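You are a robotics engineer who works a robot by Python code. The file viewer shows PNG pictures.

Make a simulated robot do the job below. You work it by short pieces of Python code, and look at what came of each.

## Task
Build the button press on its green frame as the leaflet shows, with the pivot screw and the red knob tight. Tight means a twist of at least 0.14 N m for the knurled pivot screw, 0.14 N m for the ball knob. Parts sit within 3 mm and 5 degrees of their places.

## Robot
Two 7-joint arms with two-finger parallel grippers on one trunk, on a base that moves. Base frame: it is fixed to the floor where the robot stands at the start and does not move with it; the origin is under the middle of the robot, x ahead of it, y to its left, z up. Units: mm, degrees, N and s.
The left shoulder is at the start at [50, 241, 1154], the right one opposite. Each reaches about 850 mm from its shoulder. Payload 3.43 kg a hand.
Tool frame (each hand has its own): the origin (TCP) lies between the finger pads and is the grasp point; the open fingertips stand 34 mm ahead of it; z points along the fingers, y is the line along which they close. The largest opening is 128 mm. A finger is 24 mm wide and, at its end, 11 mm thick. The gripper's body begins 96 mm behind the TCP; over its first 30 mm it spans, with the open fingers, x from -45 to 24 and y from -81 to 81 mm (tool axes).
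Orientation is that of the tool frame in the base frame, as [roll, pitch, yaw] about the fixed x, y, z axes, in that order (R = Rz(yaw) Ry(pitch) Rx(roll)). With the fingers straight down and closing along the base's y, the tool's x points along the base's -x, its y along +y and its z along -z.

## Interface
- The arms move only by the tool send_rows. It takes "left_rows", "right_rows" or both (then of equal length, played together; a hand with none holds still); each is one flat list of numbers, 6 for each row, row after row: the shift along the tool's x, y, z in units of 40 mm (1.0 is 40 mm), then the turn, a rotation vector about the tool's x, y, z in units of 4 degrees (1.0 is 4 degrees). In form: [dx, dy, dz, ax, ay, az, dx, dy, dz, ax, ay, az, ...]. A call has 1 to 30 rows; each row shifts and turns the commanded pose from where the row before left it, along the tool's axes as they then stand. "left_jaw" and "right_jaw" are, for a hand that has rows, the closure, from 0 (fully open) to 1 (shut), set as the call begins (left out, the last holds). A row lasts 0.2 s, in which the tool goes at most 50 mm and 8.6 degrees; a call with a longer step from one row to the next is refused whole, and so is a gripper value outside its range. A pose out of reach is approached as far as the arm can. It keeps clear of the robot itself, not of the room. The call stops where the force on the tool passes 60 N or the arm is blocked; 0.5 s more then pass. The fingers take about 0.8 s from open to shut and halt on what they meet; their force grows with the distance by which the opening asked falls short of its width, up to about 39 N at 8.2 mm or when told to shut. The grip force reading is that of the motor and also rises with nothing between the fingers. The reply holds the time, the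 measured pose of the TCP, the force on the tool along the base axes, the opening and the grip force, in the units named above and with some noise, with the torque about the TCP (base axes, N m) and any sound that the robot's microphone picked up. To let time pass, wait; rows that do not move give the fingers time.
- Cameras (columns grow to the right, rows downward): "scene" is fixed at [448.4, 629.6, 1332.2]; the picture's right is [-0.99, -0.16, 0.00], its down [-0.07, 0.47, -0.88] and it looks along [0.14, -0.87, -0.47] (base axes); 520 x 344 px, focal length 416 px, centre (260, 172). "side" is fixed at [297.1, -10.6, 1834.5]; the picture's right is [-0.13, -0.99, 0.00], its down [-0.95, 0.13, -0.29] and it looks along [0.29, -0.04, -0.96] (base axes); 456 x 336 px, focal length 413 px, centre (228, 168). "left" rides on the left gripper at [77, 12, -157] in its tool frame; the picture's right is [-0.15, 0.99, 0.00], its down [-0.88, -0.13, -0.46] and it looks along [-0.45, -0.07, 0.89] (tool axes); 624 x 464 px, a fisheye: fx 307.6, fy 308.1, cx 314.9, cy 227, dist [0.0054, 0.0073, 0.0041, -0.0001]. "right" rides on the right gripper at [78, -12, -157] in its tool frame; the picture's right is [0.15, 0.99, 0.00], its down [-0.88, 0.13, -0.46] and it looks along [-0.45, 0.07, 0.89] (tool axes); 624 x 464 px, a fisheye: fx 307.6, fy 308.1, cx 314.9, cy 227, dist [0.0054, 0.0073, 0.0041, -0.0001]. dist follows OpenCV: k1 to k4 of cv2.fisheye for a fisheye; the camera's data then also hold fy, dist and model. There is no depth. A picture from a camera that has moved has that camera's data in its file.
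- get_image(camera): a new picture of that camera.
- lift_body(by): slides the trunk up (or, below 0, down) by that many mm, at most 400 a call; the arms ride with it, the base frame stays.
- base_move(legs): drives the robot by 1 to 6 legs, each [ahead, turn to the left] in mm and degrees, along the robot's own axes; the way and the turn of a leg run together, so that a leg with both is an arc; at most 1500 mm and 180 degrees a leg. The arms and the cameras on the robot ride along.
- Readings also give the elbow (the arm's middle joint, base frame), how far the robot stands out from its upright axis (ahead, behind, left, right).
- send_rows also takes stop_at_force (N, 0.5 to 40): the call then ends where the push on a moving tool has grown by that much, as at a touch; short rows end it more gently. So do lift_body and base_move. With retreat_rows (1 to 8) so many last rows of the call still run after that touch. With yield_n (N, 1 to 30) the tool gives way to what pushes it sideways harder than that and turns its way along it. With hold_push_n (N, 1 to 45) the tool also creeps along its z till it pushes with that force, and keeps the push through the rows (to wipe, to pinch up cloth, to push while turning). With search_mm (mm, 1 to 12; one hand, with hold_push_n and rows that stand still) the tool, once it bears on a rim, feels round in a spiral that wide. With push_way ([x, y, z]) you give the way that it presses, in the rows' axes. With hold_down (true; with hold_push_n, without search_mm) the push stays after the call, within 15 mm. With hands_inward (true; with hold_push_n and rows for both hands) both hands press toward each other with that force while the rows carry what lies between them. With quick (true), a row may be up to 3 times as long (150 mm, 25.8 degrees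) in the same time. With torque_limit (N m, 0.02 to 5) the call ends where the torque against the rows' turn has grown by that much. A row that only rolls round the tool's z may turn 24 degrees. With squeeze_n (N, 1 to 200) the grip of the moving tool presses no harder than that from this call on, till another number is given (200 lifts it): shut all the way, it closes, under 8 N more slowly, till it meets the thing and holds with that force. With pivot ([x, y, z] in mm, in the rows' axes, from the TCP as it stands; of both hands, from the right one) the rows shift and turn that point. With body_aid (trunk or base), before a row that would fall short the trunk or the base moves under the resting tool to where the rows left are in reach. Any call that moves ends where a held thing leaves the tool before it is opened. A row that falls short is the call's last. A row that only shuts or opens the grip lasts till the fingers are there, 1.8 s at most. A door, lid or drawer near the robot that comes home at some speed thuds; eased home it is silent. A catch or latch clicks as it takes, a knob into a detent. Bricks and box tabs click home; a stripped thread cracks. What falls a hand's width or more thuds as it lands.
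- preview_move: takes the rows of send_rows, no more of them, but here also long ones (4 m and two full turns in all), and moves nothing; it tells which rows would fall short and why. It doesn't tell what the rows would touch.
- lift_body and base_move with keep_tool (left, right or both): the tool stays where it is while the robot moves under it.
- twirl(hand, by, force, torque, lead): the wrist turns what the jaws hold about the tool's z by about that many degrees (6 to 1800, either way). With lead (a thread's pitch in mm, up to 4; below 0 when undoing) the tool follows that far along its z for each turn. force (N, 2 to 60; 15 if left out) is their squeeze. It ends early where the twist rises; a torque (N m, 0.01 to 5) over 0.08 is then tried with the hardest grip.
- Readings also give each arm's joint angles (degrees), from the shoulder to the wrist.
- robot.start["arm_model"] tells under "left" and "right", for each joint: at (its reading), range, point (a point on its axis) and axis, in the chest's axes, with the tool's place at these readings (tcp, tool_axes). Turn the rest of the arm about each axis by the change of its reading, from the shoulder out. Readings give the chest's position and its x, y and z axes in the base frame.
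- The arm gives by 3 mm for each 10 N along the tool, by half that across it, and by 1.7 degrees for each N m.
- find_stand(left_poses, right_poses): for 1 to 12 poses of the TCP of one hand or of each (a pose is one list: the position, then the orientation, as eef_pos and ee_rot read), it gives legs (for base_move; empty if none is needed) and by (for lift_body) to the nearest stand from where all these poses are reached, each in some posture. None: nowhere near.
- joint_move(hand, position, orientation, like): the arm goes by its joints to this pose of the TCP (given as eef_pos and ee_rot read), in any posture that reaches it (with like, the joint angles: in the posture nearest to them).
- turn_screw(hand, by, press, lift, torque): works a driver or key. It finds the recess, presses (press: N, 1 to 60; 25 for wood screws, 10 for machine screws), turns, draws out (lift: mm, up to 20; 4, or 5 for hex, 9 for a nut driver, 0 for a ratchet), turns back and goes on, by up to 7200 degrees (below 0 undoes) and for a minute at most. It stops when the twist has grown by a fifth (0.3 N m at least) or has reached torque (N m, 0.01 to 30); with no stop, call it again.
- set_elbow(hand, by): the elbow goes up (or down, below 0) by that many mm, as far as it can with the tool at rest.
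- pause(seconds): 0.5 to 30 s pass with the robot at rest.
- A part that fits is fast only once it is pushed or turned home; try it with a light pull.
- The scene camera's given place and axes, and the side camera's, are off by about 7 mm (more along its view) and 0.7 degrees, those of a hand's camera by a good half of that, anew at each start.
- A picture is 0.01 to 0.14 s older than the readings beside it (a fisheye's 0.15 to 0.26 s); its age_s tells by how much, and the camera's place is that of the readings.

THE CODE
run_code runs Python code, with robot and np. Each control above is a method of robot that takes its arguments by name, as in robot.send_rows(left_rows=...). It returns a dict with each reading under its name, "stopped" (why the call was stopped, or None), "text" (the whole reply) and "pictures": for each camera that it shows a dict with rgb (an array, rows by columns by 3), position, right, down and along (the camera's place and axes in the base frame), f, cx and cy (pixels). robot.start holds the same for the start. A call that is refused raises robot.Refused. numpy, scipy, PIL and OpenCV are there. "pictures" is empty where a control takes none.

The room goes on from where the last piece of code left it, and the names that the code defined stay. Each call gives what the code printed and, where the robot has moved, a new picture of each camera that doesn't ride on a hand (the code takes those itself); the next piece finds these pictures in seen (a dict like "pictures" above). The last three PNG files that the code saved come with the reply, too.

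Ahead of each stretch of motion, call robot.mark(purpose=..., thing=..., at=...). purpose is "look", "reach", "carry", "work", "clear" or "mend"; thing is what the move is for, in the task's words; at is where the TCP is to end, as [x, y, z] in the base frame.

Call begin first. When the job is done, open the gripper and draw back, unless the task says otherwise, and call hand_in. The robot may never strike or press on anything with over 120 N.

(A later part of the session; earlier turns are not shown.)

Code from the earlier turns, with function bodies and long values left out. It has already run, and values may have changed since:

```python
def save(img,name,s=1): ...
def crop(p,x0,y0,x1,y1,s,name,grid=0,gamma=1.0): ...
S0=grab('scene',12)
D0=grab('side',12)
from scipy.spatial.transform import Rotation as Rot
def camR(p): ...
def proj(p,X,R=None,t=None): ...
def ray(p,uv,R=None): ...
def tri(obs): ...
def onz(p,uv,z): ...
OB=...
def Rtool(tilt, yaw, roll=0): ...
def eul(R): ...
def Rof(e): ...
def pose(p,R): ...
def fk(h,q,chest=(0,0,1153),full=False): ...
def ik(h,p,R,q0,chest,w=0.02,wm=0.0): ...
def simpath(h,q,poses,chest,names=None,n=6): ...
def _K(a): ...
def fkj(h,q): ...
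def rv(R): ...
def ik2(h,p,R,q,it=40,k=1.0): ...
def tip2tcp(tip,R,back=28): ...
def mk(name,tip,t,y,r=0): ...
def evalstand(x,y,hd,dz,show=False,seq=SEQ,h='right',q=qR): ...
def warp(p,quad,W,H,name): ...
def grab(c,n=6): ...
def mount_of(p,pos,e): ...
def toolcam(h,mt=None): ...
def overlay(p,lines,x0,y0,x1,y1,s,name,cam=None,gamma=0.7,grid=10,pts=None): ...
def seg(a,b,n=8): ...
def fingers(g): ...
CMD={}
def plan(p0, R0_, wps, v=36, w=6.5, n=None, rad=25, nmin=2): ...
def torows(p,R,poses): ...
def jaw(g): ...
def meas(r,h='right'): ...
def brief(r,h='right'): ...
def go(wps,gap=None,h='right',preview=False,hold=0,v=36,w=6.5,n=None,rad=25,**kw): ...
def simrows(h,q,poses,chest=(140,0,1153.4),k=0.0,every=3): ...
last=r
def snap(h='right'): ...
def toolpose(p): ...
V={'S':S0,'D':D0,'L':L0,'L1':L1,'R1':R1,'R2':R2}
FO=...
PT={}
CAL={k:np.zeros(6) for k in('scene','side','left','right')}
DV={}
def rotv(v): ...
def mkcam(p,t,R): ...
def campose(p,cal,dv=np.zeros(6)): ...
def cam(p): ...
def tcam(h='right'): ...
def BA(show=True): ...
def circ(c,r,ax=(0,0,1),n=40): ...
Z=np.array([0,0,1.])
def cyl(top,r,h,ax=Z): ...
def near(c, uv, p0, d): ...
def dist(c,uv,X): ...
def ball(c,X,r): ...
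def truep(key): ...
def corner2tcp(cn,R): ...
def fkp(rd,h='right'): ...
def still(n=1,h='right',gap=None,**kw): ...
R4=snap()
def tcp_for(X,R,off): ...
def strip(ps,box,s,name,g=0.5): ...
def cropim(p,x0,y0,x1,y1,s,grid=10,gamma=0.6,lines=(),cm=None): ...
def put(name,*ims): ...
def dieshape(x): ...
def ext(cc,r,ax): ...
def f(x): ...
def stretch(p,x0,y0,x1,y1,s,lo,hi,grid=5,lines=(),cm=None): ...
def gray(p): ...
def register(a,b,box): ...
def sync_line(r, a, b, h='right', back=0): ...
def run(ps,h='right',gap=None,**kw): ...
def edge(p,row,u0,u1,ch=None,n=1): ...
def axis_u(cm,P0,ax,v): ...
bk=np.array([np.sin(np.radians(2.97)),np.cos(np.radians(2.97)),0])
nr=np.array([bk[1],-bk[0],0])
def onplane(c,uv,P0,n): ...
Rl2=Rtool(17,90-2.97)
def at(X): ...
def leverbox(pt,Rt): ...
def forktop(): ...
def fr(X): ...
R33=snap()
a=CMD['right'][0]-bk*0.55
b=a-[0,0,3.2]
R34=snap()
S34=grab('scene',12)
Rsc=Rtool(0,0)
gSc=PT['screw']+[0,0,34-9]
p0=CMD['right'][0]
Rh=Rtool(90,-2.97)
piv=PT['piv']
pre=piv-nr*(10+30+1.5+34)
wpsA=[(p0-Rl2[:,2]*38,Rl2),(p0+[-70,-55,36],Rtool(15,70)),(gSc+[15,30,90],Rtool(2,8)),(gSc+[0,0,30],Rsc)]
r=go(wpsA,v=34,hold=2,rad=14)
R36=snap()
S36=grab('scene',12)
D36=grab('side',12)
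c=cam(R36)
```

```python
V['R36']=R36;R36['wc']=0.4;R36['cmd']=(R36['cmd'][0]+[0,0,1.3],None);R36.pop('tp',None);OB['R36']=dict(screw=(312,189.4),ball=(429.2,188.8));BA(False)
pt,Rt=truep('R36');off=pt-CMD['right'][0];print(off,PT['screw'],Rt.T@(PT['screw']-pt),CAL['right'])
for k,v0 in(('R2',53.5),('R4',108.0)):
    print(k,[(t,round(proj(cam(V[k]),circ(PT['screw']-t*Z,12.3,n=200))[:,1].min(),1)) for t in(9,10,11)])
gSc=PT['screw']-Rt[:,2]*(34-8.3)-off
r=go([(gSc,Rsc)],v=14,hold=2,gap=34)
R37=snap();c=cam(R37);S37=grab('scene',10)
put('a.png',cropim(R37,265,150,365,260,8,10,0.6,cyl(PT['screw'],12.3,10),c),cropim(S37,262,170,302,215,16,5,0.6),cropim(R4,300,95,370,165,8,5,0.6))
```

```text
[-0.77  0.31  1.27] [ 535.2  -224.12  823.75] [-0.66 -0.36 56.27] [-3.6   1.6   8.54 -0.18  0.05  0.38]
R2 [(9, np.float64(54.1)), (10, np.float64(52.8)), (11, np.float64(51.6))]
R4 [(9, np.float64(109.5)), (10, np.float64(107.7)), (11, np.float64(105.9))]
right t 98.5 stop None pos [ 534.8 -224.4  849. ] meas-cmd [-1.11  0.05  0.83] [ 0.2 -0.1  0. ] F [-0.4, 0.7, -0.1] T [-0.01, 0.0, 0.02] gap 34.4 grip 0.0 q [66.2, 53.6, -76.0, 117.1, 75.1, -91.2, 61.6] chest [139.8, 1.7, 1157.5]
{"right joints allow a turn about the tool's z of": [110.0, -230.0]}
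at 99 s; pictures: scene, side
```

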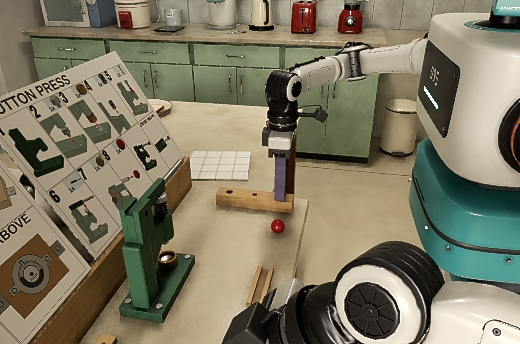

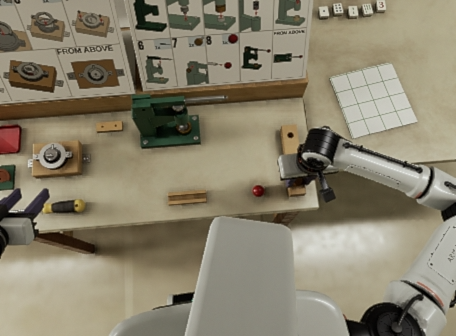

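View /workdir/runs/start0/a.png

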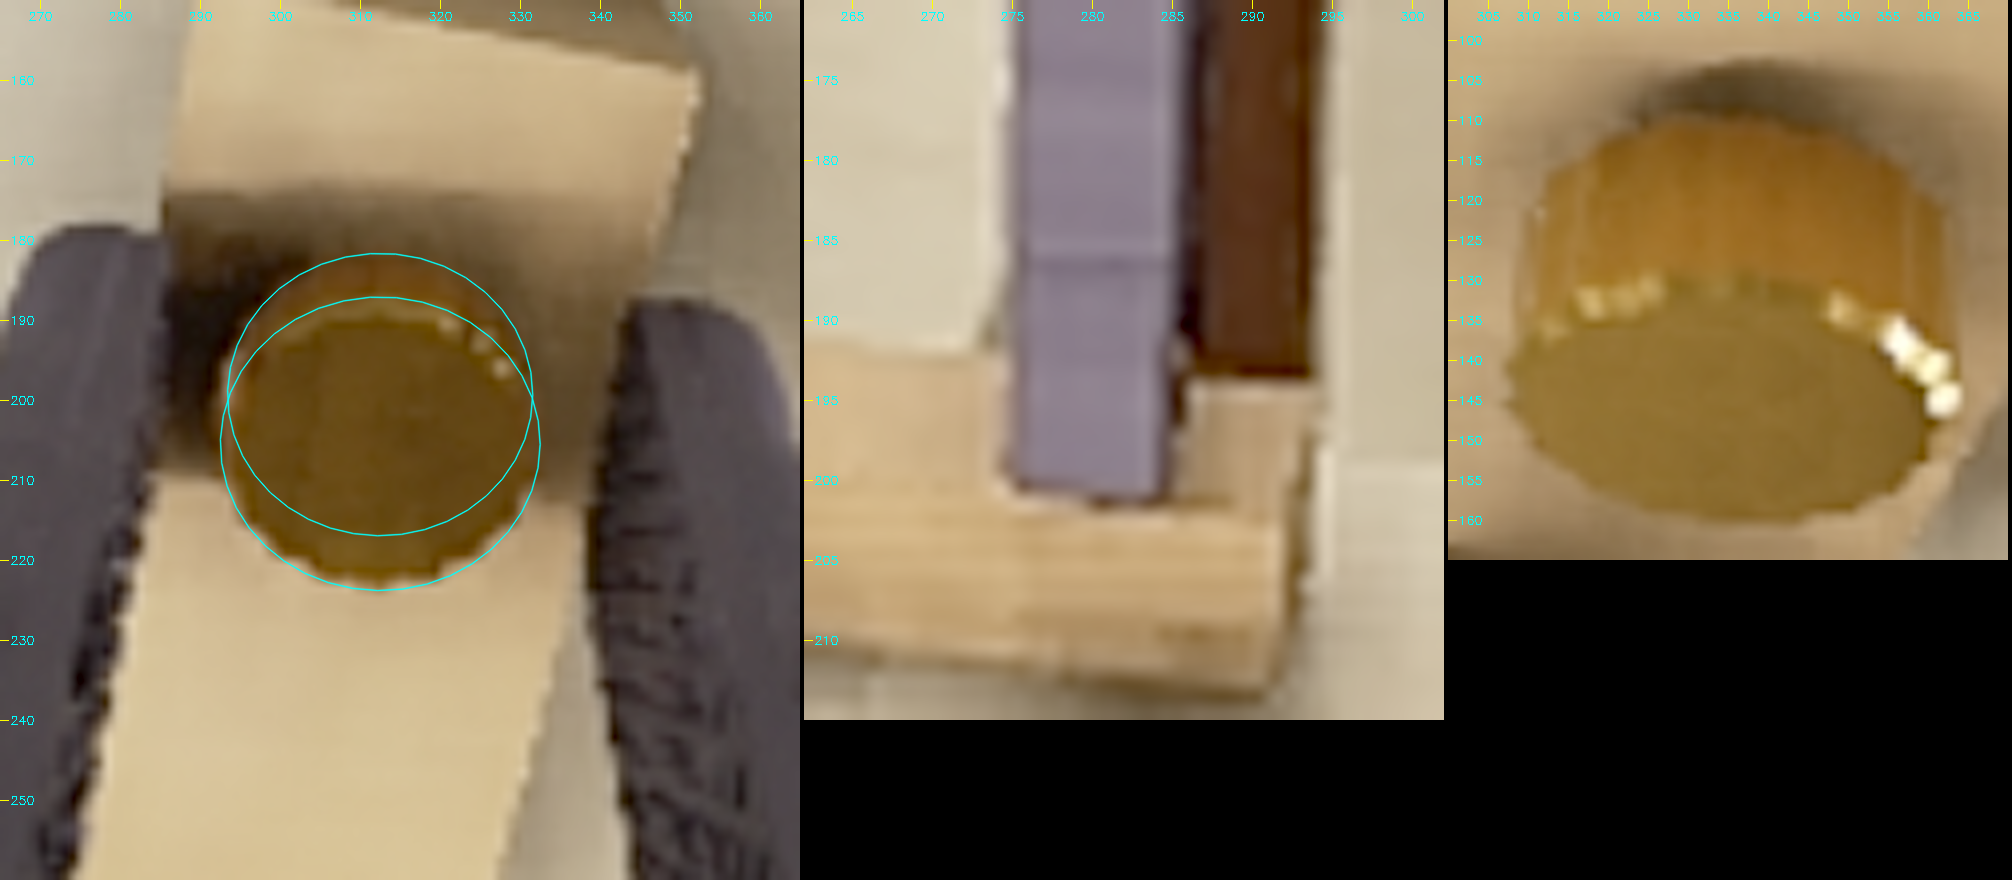

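```python
V['R37']=R37;R37['wc']=0.4;R37['cmd']=(R37['cmd'][0]+[0,0,1.3],None);R37.pop('tp',None);OB['R37']=dict(screw=(312.2,205.4))
FO+= [(34.4,1,12,(343.6,187.6)),(34.4,-1,12,(286,179.5))]
BA(False);pt,Rt=truep('R37');scT=Rt.T@(PT['screw']-pt);print('screw in tool',scT,proj(tcam(),[0,0,25.7]))
cs=cam(S0)
for v in(178,184,190,196):
    a=edge(S37,v,271,278,n=1);b=edge(S37,v,282,287,n=1);X=[onplane(cs,(u,v+.5),pt+Rt@[0,17.2+11,0],Rt[:,1]) for u in(a,b)]
    print(v,[Rt.T@(x-pt) for x in X])
```

```text
screw in tool [ 0.18 -0.26 25.73] [[312.59 205.81]]
178 [array([-12.92,  28.2 , -25.61]), array([ 12.31,  28.2 , -27.75])]
184 [array([-12.17,  28.2 ,  -9.78]), array([ 12.23,  28.2 , -11.92])]
190 [array([-15.78,  28.2 ,   6.69]), array([12.25, 28.2 ,  4.15])]
196 [array([-11.22,  28.2 ,  22.67]), array([15.14, 28.2 , 20.2 ])]
at 99 s; pictures: none, as the robot has not moved
```

```python
r=still(2,gap=0,squeeze_n=35)
R38=snap();print('shift',register(R37,R38,(296,183,329,228)))
p0=CMD['right'][0];Rh=Rtool(90,-2.97);piv=PT['piv'].copy();pre=piv-nr*(68.7+10)-[0,0,1.2]
wps=[(p0+[0,0,52],Rsc),(np.array([595,-60,945]),Rtool(50,10)),(pre+[-4,-30,0],Rtool(85,0)),(pre,Rh)]
print(pre,go(wps,preview=True,v=30,rad=20))
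robot.mark(purpose='carry',thing='pivot screw',at=[float(x) for x in piv-nr*40])
r=go(wps,v=30,hold=3,rad=20)
R39=snap();S39=grab('scene',12);D39=grab('side',12);c=cam(R39);pt,Rt=R39['tp']
Ls=[circ(pt+Rt@[0,0,z_],r_,Rt[:,2]) for z_,r_ in((25.7,12.3),(35.7,12.3),(68.7,3))]+[circ(piv,3.4,nr)]
put('a.png',cropim(R39,265,130,375,250,8,10,0.6,Ls,c),cropim(S39,132,190,192,240,14,5,0.6,Ls,cam(S0)))
save(R39['rgb'],'b.png',2)
```

```text
right t 99.8 stop None pos [ 534.8 -224.1  849.1] meas-cmd [-1.11  0.35  0.93] [-0.3 -0.2 -0. ] F [0.1, 0.2, 0.8] T [-0.01, 0.0, -0.02] gap 23.1 grip 34.2 q [66.4, 53.3, -76.2, 117.2, 74.8, -91.7, 62.0] chest [139.8, 1.8, 1157.5]
{"right joints allow a turn about the tool's z of": [110.0, -230.0]}
shift [0.88 0.07]
[634.08 127.43 970.91] every row is in reach
right t 104.1 stop None pos [633.7 128.8 971.7] meas-cmd [-0.38  1.37  0.79] [-0.08 -0.06 -0.23] F [0.2, 0.4, -1.4] T [0.01, 0.0, 0.03] gap 22.8 grip 34.5 q [65.0, -13.8, -104.8, 85.9, -20.9, -107.8, 99.8] chest [139.8, 1.7, 1157.6]
{"right joints allow a turn about the tool's z of": [90.0, -50.0]}
at 104 s; pictures: scene, side, a.png, b.png
```

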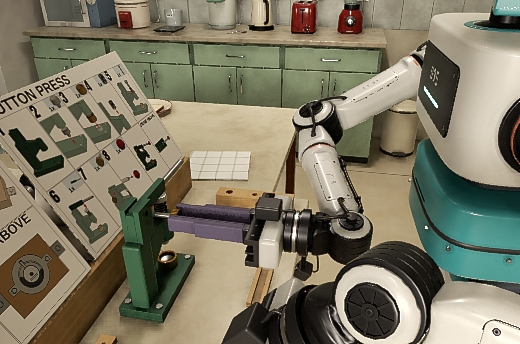

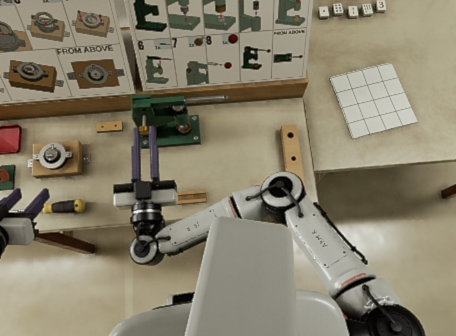

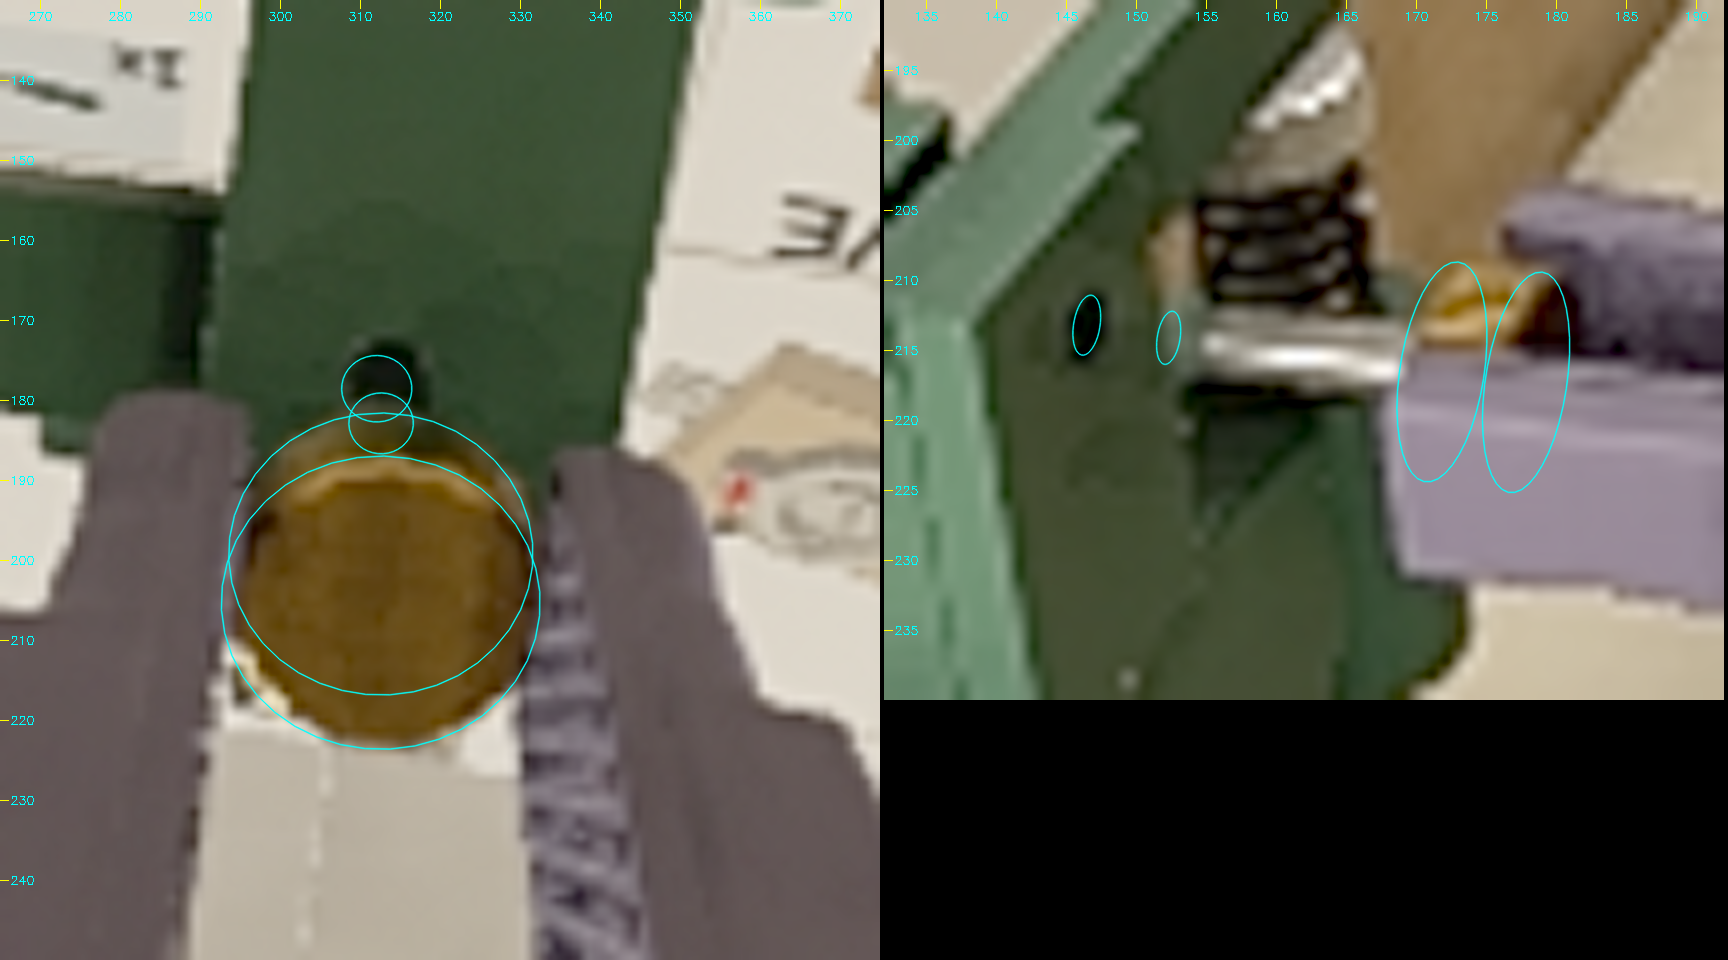

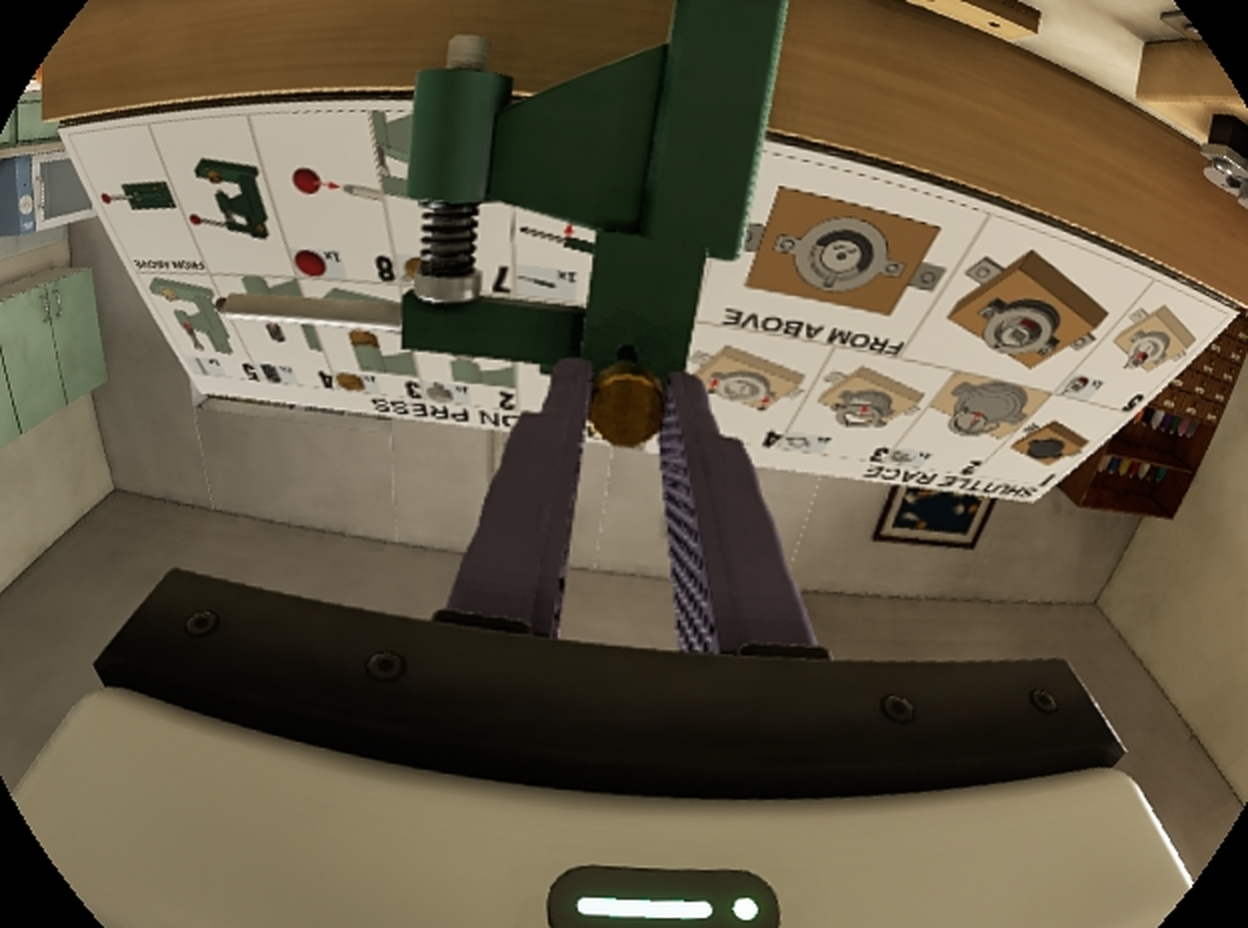

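```python
R39b=grab('right',20)
put('a.png',stretch(R39b,298,164,330,196,24,0,70),stretch(R39b,190,120,360,200,6,0,120,10))
put('b.png',cropim(R39b,98,138,138,168,20,5,0.7),cropim(D39,130,100,160,140,20,5,0.7))
np.set_printoptions(precision=0,linewidth=200);print(R39b['rgb'][170:186,305:321,1]);np.set_printoptions(precision=2)
cs=cam(S0)
def edgev(p,col,v0,v1):
    q={'rgb':p['rgb'].transpose(1,0,2)};return edge(q,col,v0,v1,n=0)
for u in(156,158,161,164,167):
    a=edgev(S39,u,210,215);b=edgev(S39,u,216,220);print(u,a,b,(a+b)/2)
print(proj(cs,[pt+Rt@[0,0,z_] for z_ in(65,60,50,40)]))
```

```text
[[30 30 29 29 30 31 32 33 32 33 33 32 29 26 26 26]
 [30 30 29 27 29 31 32 34 34 33 32 28 27 26 26 26]
 [30 29 29 30 40 36 23 17 16 17 19 23 26 27 26 27]
 [29 29 30 32 35 27 11  4  3  5  8 15 24 30 26 27]
 [29 29 30 32 16  6  2  2  2  2  2  5 22 33 28 27]
 [24 27 28 22 12  6  5  4  4  4  4  4 20 31 27 23]
 [25 27 25 14  8  4  5  5  5  5  5  3 12 21 26 25]
 [27 27 24 15  7  4  4  5  5  5  4  4  7 15 27 27]
 [28 28 26 21  8  3  5  5  5  5  4  4  7 14 27 28]
 [29 29 26 17  8  8 12  9  9  8  5  3  5 12 24 27]
 [23 24 26 24 24 26 26 21 21 20 16  7  5 11 25 25]
 [20 23 29 33 35 34 31 27 27 26 24 16 12 14 24 22]
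 [28 31 35 37 34 30 27 24 24 23 24 29 25 19 18 19]
 [44 44 41 38 33 29 25 24 23 21 19 19 16 15 14 17]
 [49 46 41 36 32 28 25 23 22 20 17 14 14 14 13 15]
 [47 43 38 34 31 27 23 21 24 22 15 12 12 12 12 13]]
156 214.24960982207887 217.0004365541327 215.62502318810579
158 214.9128232120534 217.00253693478587 215.95768007341962
161 214.99960429687044 217.16682982542014 216.0832170611453
164 214.9510651201577 217.30708567805343 216.12907539910555
167 213.05366353423304 217.0330162412993 215.04333988776617
[[154.51 214.4 ]
 [157.46 214.76]
 [163.38 215.5 ]
 [169.34 216.23]]
at 104 s; pictures: a.png, b.png
```

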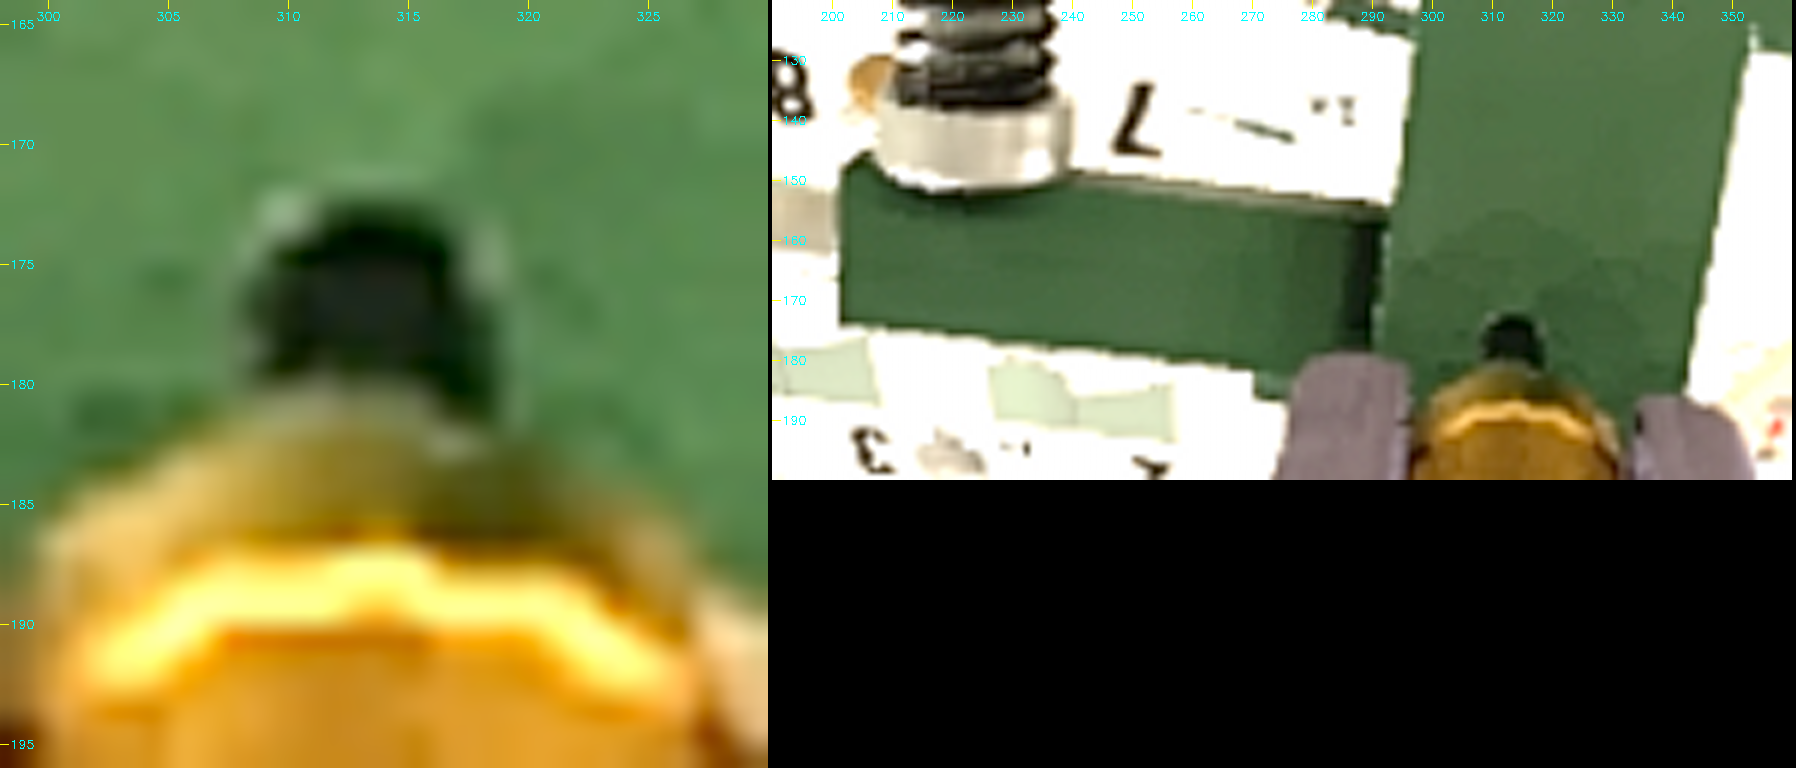

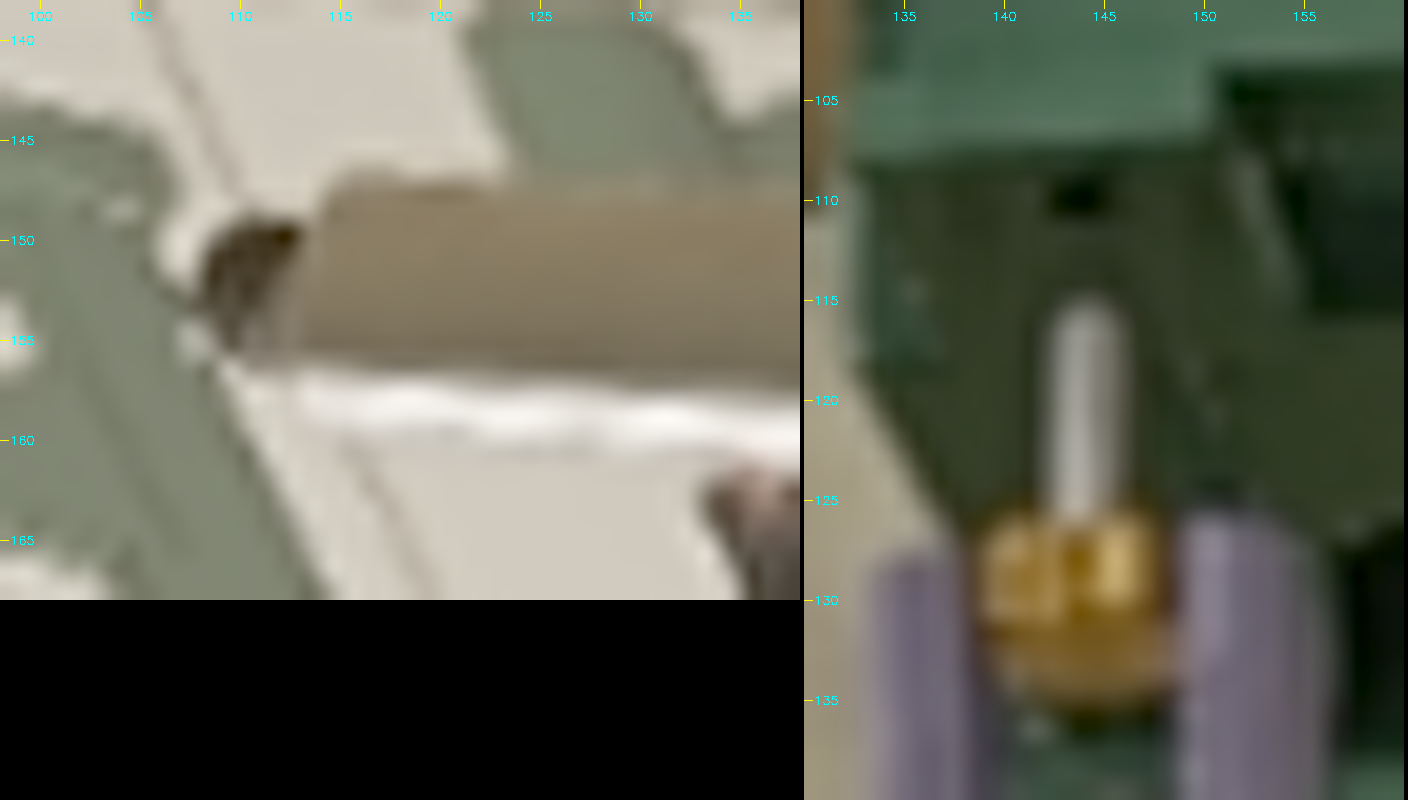

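```python
V['R39']=R39;R39['wc']=0.4;R39.pop('tp',None);OB['R39']=dict(piv=(313.4,177.0));BA(False)
pt,Rt=truep('R39');tc=tcam();piv=PT['piv'].copy()
print('piv in tool (fit)',Rt.T@(piv-pt),DV['R39'])
zt=(Rt.T@(piv-pt))[2];hT=onplane(tc,(313.4,177.0),np.array([0,0,zt]),np.array([0,0,1.]));print('ray',hT)
print('axis err deg',np.degrees(Rt.T@nr)[:2])
for z_ in(64,65,66): print(z_,proj(tc,[0,0,z_])[0],proj(tc,circ([0,0,z_],3.0,n=100))[:,1].min())
cs=cam(S0);cd=cam(D0)
tipW=tri([(cs,(154.6,214.6)),(cd,(144.2,114.7))]);pivW=tri([(cs,(146.5,213.3)),(cd,(143.8,109.9))]);d=tipW-pivW;print('tip-hole from fixed cameras',d@nr,d@bk,d[2])
b1=tri([(cs,(167,215.9)),(cd,(143.8,124))]);d=b1-pivW;print('shank',d@nr,d@bk,d[2])
print('side axis',proj(cd,[piv-nr*s for s in(0,14,25,38)]))
for v in(117,120,123):
    g=gray(D39)[v,139:149];w=np.clip(g-g.min(),0,None)**2;print(v,(w@(np.arange(139,149)+.5))/w.sum())
g=gray(D39)[108:112,140:148];w=np.clip(np.median(g)-g,0,None);print('hole',(w.sum(0)@(np.arange(140,148)+.5))/w.sum())
```

```text
piv in tool (fit) [ 1.06  0.25 79.43] [-0.15 -0.46  0.5  -0.   -0.01 -0.01]
ray [ 1.22  0.39 79.43]
axis err deg [0.07 0.29]
64 [312.67 185.03] 181.1458035656931
65 [312.67 184.58] 180.70549667742497
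66 [312.67 184.13] 180.26887456747875
tip-hole from fixed cameras -12.513555323047648 -0.6304959385654908 -0.8208601697349422
shank -34.981747925896755 0.8901241783940078 0.411477389223478
side axis [[143.83 109.96]
 [144.01 115.61]
 [144.15 120.07]
 [144.32 125.4 ]]
117 143.9469051345842
120 143.82951653466702
123 143.81484888418387
hole 144.0592782811868
at 104 s; pictures: none, as the robot has not moved
```

```python
Rh2=Rh@rotv([-0.25,0.05,0])
a=CMD['right'][0]+Rh[:,0]*0.8+Rh[:,1]*0.15+nr*6;b=a+nr*34
print('axis',np.degrees((Rt@rotv([-0.25,0.05,0])).T@nr)[:2])
robot.mark(purpose='carry',thing='pivot screw',at=[float(x) for x in a+nr*29])
r=run([(a,Rh2)]+[(a+(b-a)*k/9,Rh2) for k in range(1,10)],stop_at_force=4)
if r['stopped']: sync_line(r,a,b)
print('went',(CMD['right'][0]-a)@nr+6)
R40=snap();S40=grab('scene',12);D40=grab('side',12);pt,Rt=toolpose(R40);print('piv in tool',Rt.T@(piv-pt))
put('a.png',cropim(R40,265,130,375,250,6,10,0.6),cropim(S40,118,190,178,240,12,5,0.6),cropim(D40,128,90,160,135,14,5,0.7))
```

```text
axis [0.02 0.04]
right t 106.9 stop stopped in row 10 (right hand): the force on the tool changed by as much as was asked; the commanded pose now lies on the row's line, as far along as the tool got pos [672.  125.2 973.1] meas-cmd [-2.04 -0.31  2.99] [-0.   -0.05  0.02] F [-1.1, 0.3, 0.2] T [-0.03, 0.0, -0.01] gap 23.0 grip 35.3 q [62.9, -11.6, -100.0, 81.5, -24.5, -99.7, 97.5] chest [139.7, 1.7, 1157.2]
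{"right joints allow a turn about the tool's z of": [90.0, -90.0], 'stopped in row 10 (right hand)': "the force on the tool changed by as much as was asked; the commanded pose now lies on the row's line, as far along as the tool got"}
went 37.983432383469946
piv in tool [-0.08  0.17 41.27]
at 107 s; pictures: scene, side, a.png
```

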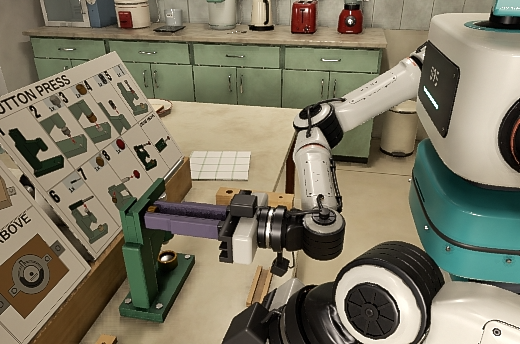

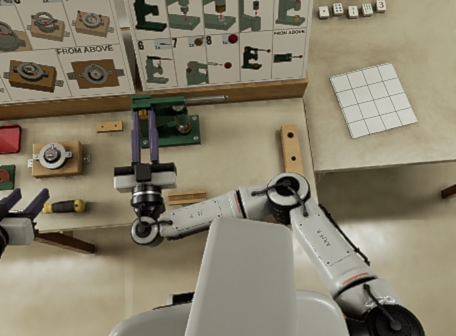

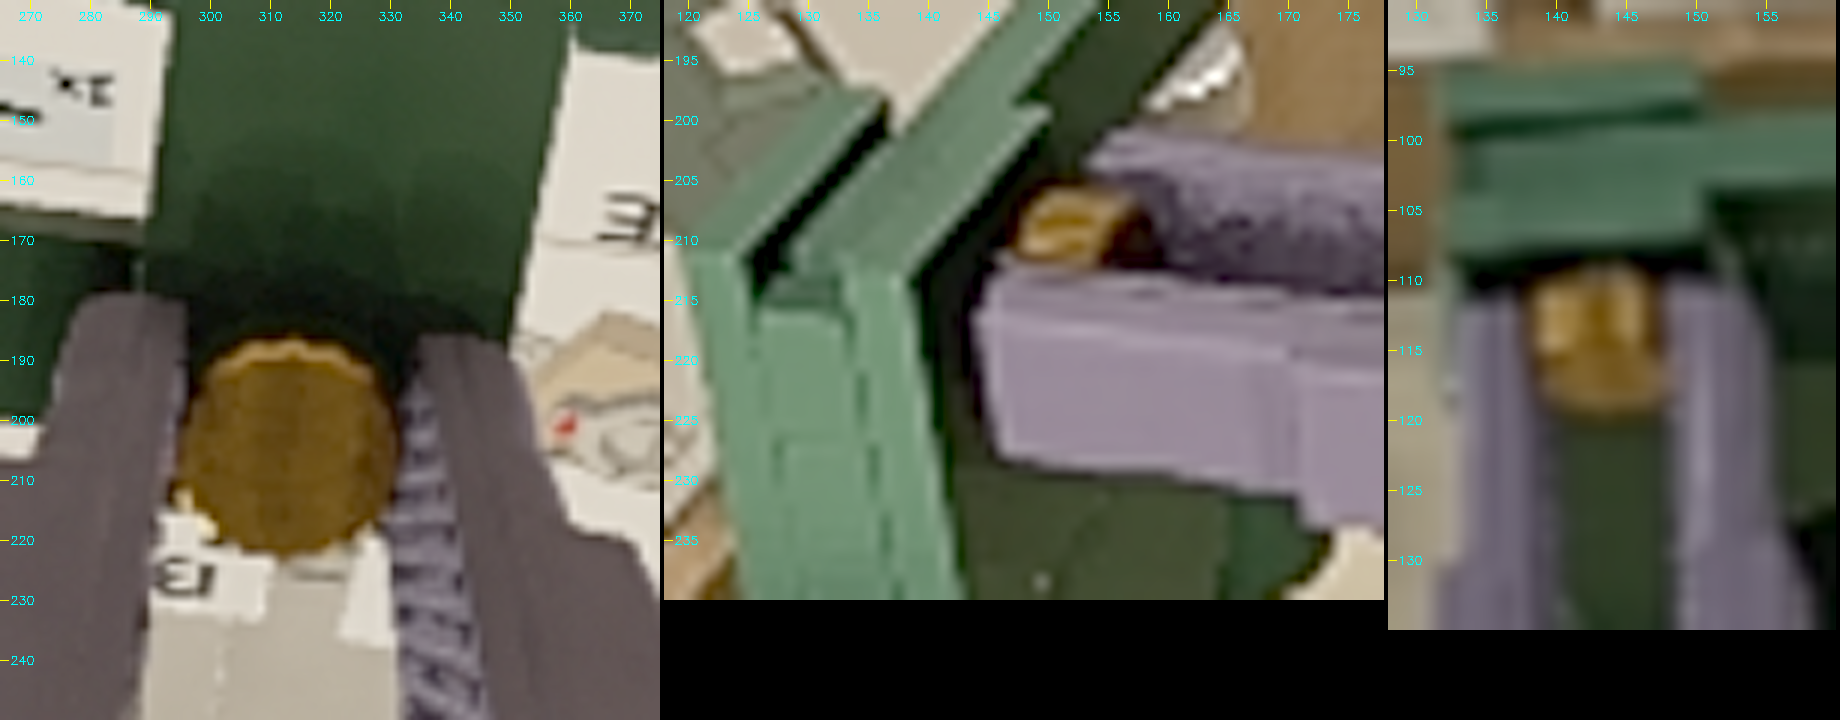

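```python
robot.mark(purpose='work',thing='pivot screw',at=[float(x) for x in piv-nr*36])
r=robot.send_rows(right_rows=[0,0,0,0,0,15/4]*5,hold_push_n=5,torque_limit=0.3);last=r
CMD['right']=(CMD['right'][0],CMD['right'][1]@rotv([0,0,75]));brief(r)
r=robot.twirl(hand='right',by=360,force=20,torque=0.25,lead=1.0);last=r;brief(r)
R41=snap();S41=grab('scene',12);D41=grab('side',12);pt,Rt=toolpose(dict(R41,wc=0));print('piv in tool',Rt.T@(piv-pt),'roll',np.degrees(Rot.from_matrix(Rh2.T@Rt).as_rotvec()))
put('a.png',cropim(R41,265,130,375,250,6,10,0.6),cropim(S41,118,190,178,240,12,5,0.6),cropim(D41,128,90,160,135,14,5,0.7))
```

```text
right t 108.4 stop None pos [672.3 125.5 973. ] meas-cmd [ 0.28 -0.11  2.89] [-0.31 -0.23 -0.23] F [-5.2, -1.3, 0.3] T [-0.02, -0.11, -0.02] gap 23.0 grip 34.5 q [46.0, -11.4, -83.3, 80.9, -45.7, -89.8, 158.7] chest [138.9, 0.6, 1158.5]
{"right joints allow a turn about the tool's z of": [20.0, -180.0]}
right t 154.3 stop None pos [673.5 125.  971.7] meas-cmd [ 1.48 -0.61  1.59] [-119.57    5.59   -0.11] F [-0.1, 0.4, -0.7] T [-0.01, -0.02, 0.01] gap 37.5 grip 0.1 q [33.7, -13.9, -71.1, 81.2, -59.4, -79.6, 31.2] chest [138.4, -0.5, 1159.2]
{'fingers rolled': 360.0, 'strokes': 6}
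piv in tool [-0.13  0.39 40.81] roll [  0.2   -0.26 -44.63]
at 154 s; pictures: scene, side, a.png
```

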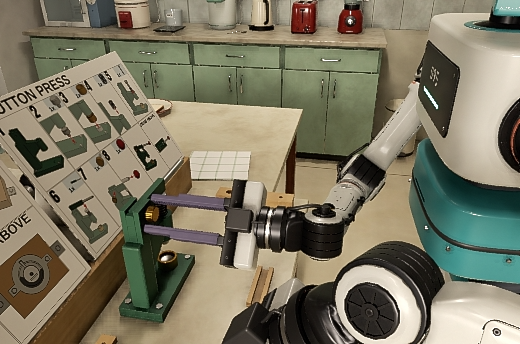

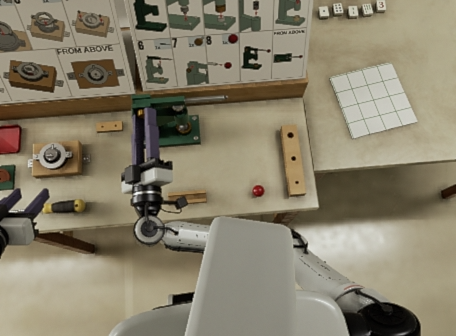

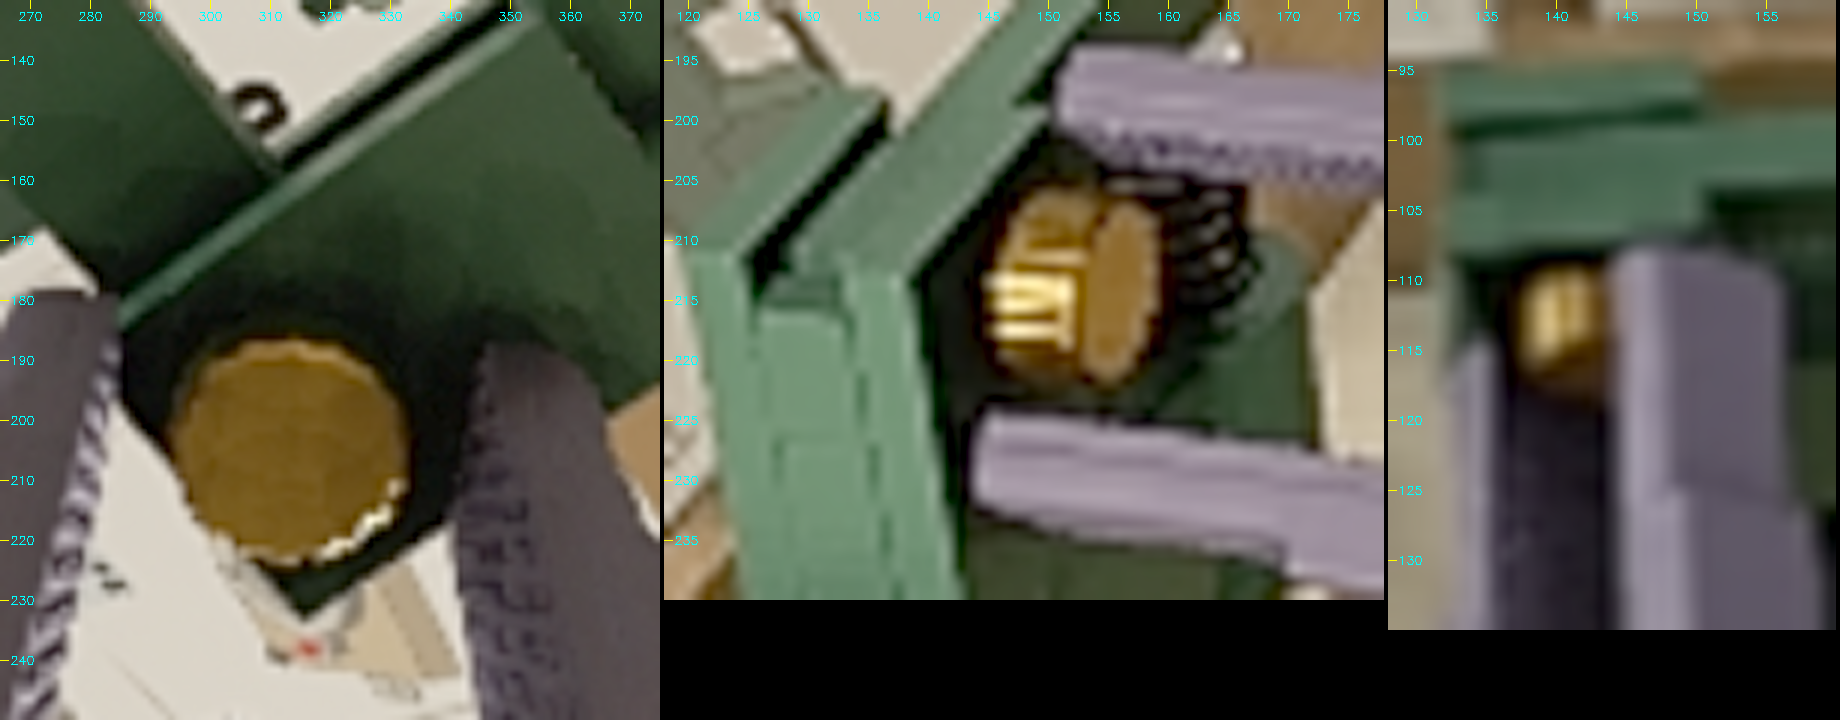

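```python
print(last['text'][-900:])
cs=cam(S0)
def head(g): return [circ(piv-nr*g,12,nr),circ(piv-nr*(g+10),12,nr)]
put('a.png',cropim(S40,138,198,168,228,20,5,0.6,head(5.6),cs),cropim(S41,138,198,168,228,20,5,0.6,head(5.6),cs),cropim(S41,138,198,168,228,20,5,0.6,head(4),cs))
put('b.png',cropim(S40,138,198,168,228,20,5,0.6),cropim(S41,138,198,168,228,20,5,0.6))
```

```text
5.3, 399.0, 948.6]
left_ee_rot: [179.7, 40.2, 172.1]
left_wrist_force: [0.3, -0.4, 0.1]
left_mean force: [-0.28, 0.14, -0.07]
left_ft_torque: [0.0, 0.0, 0.01]
left_finger_gap: 51.2
left_grip_force: 0.1
left_joint angles: [98.6, 106.5, -103.8, 134.5, -112.8, 50.7, -153.1]
left_elbow: [122.9, 546.2, 1144.7]
right_eef_pos: [673.5, 125.0, 971.7]
right_ee_rot: [-89.8, 45.3, -92.6]
right_wrist_force: [-0.1, 0.4, -0.7]
right_mean force: [0.3, 0.08, -0.18]
right_ft_torque: [-0.01, -0.02, 0.01]
right_finger_gap: 37.5
right_grip_force: 0.1
right_joint angles: [33.7, -13.9, -71.1, 81.2, -59.4, -79.6, 31.2]
right_elbow: [359.8, -148.9, 915.7]
trunk travel left (down, up): [-330.0, 71.0]
robot x, y, heading: [141.0, -2.2, -0.2]
stands out: [568.0, 280.0, 606.0, 302.0]
chest position: [138.4, -0.5, 1159.2]
chest axes: [[1.0, 0.0, 0.0], [0.0, 1.0, 0.0], [0.0, 0.0, 1.0]]
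fingers rolled: 360.0
strokes: 6
at 154 s; pictures: a.png, b.png
```

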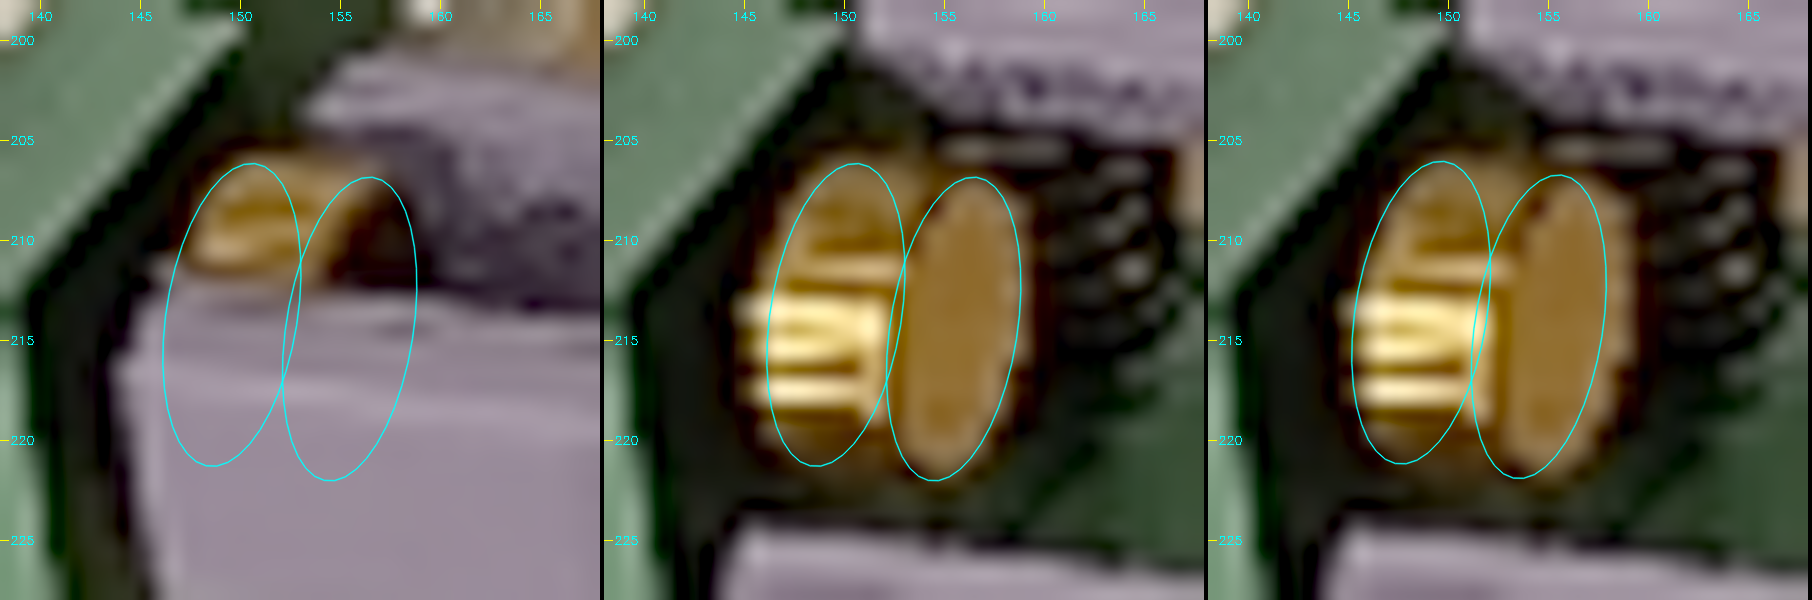

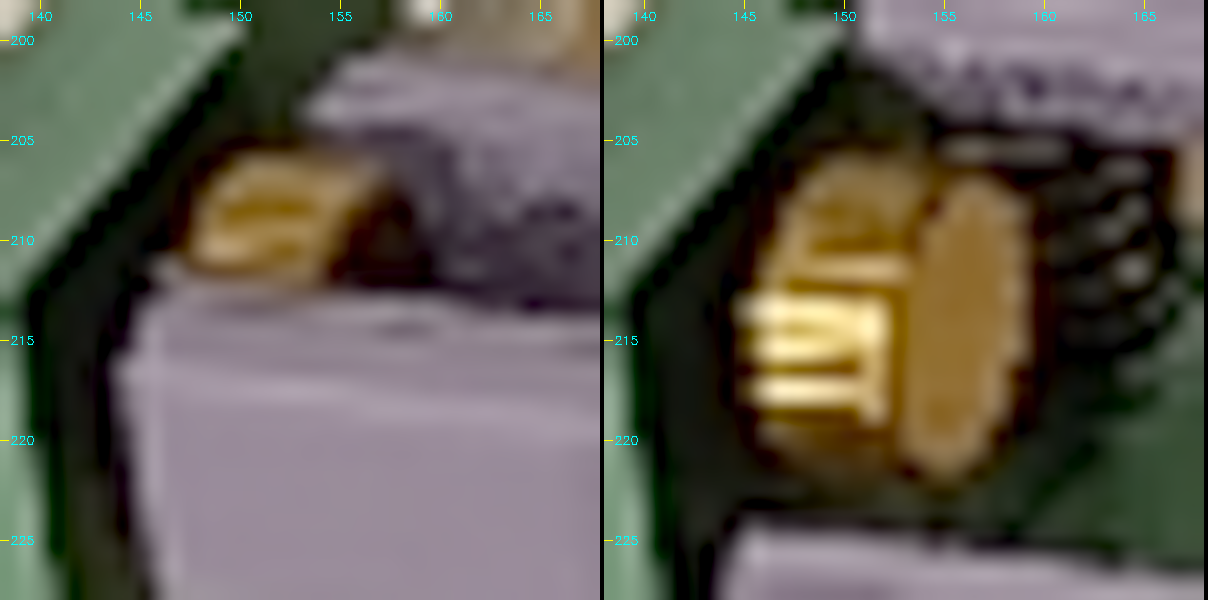

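```python
r=robot.twirl(hand='right',by=1800,force=20,torque=0.25,lead=1.0);last=r;brief(r)
R42=snap();S42=grab('scene',12);pt,Rt=toolpose(dict(R42,wc=0));print('piv in tool',Rt.T@(piv-pt),'roll',np.degrees(Rot.from_matrix(Rh2.T@Rt).as_rotvec()))
put('a.png',cropim(R42,265,130,375,250,6,10,0.6),cropim(S42,136,198,166,228,20,5,0.6,head(0),cs),cropim(S42,136,198,166,228,20,5,0.6))
```

```text
right t 215.2 stop None pos [675.2 125.9 971.7] meas-cmd [3.18 0.29 1.59] [-162.26    6.36   -1.32] F [-0.5, 0.1, 0.3] T [0.03, -0.01, 0.02] gap 37.4 grip 0.1 q [29.1, -15.1, -66.4, 81.0, -65.1, -73.9, -13.2] chest [138.4, -0.5, 1159.3]
{'the right upper arm leant on something, up to 30 N': '', 'fingers rolled': 857.0, 'strokes': 6}
piv in tool [ 1.27  0.32 37.56] roll [  0.3   -1.48 -87.3 ]
at 215 s; pictures: scene, side, a.png
```

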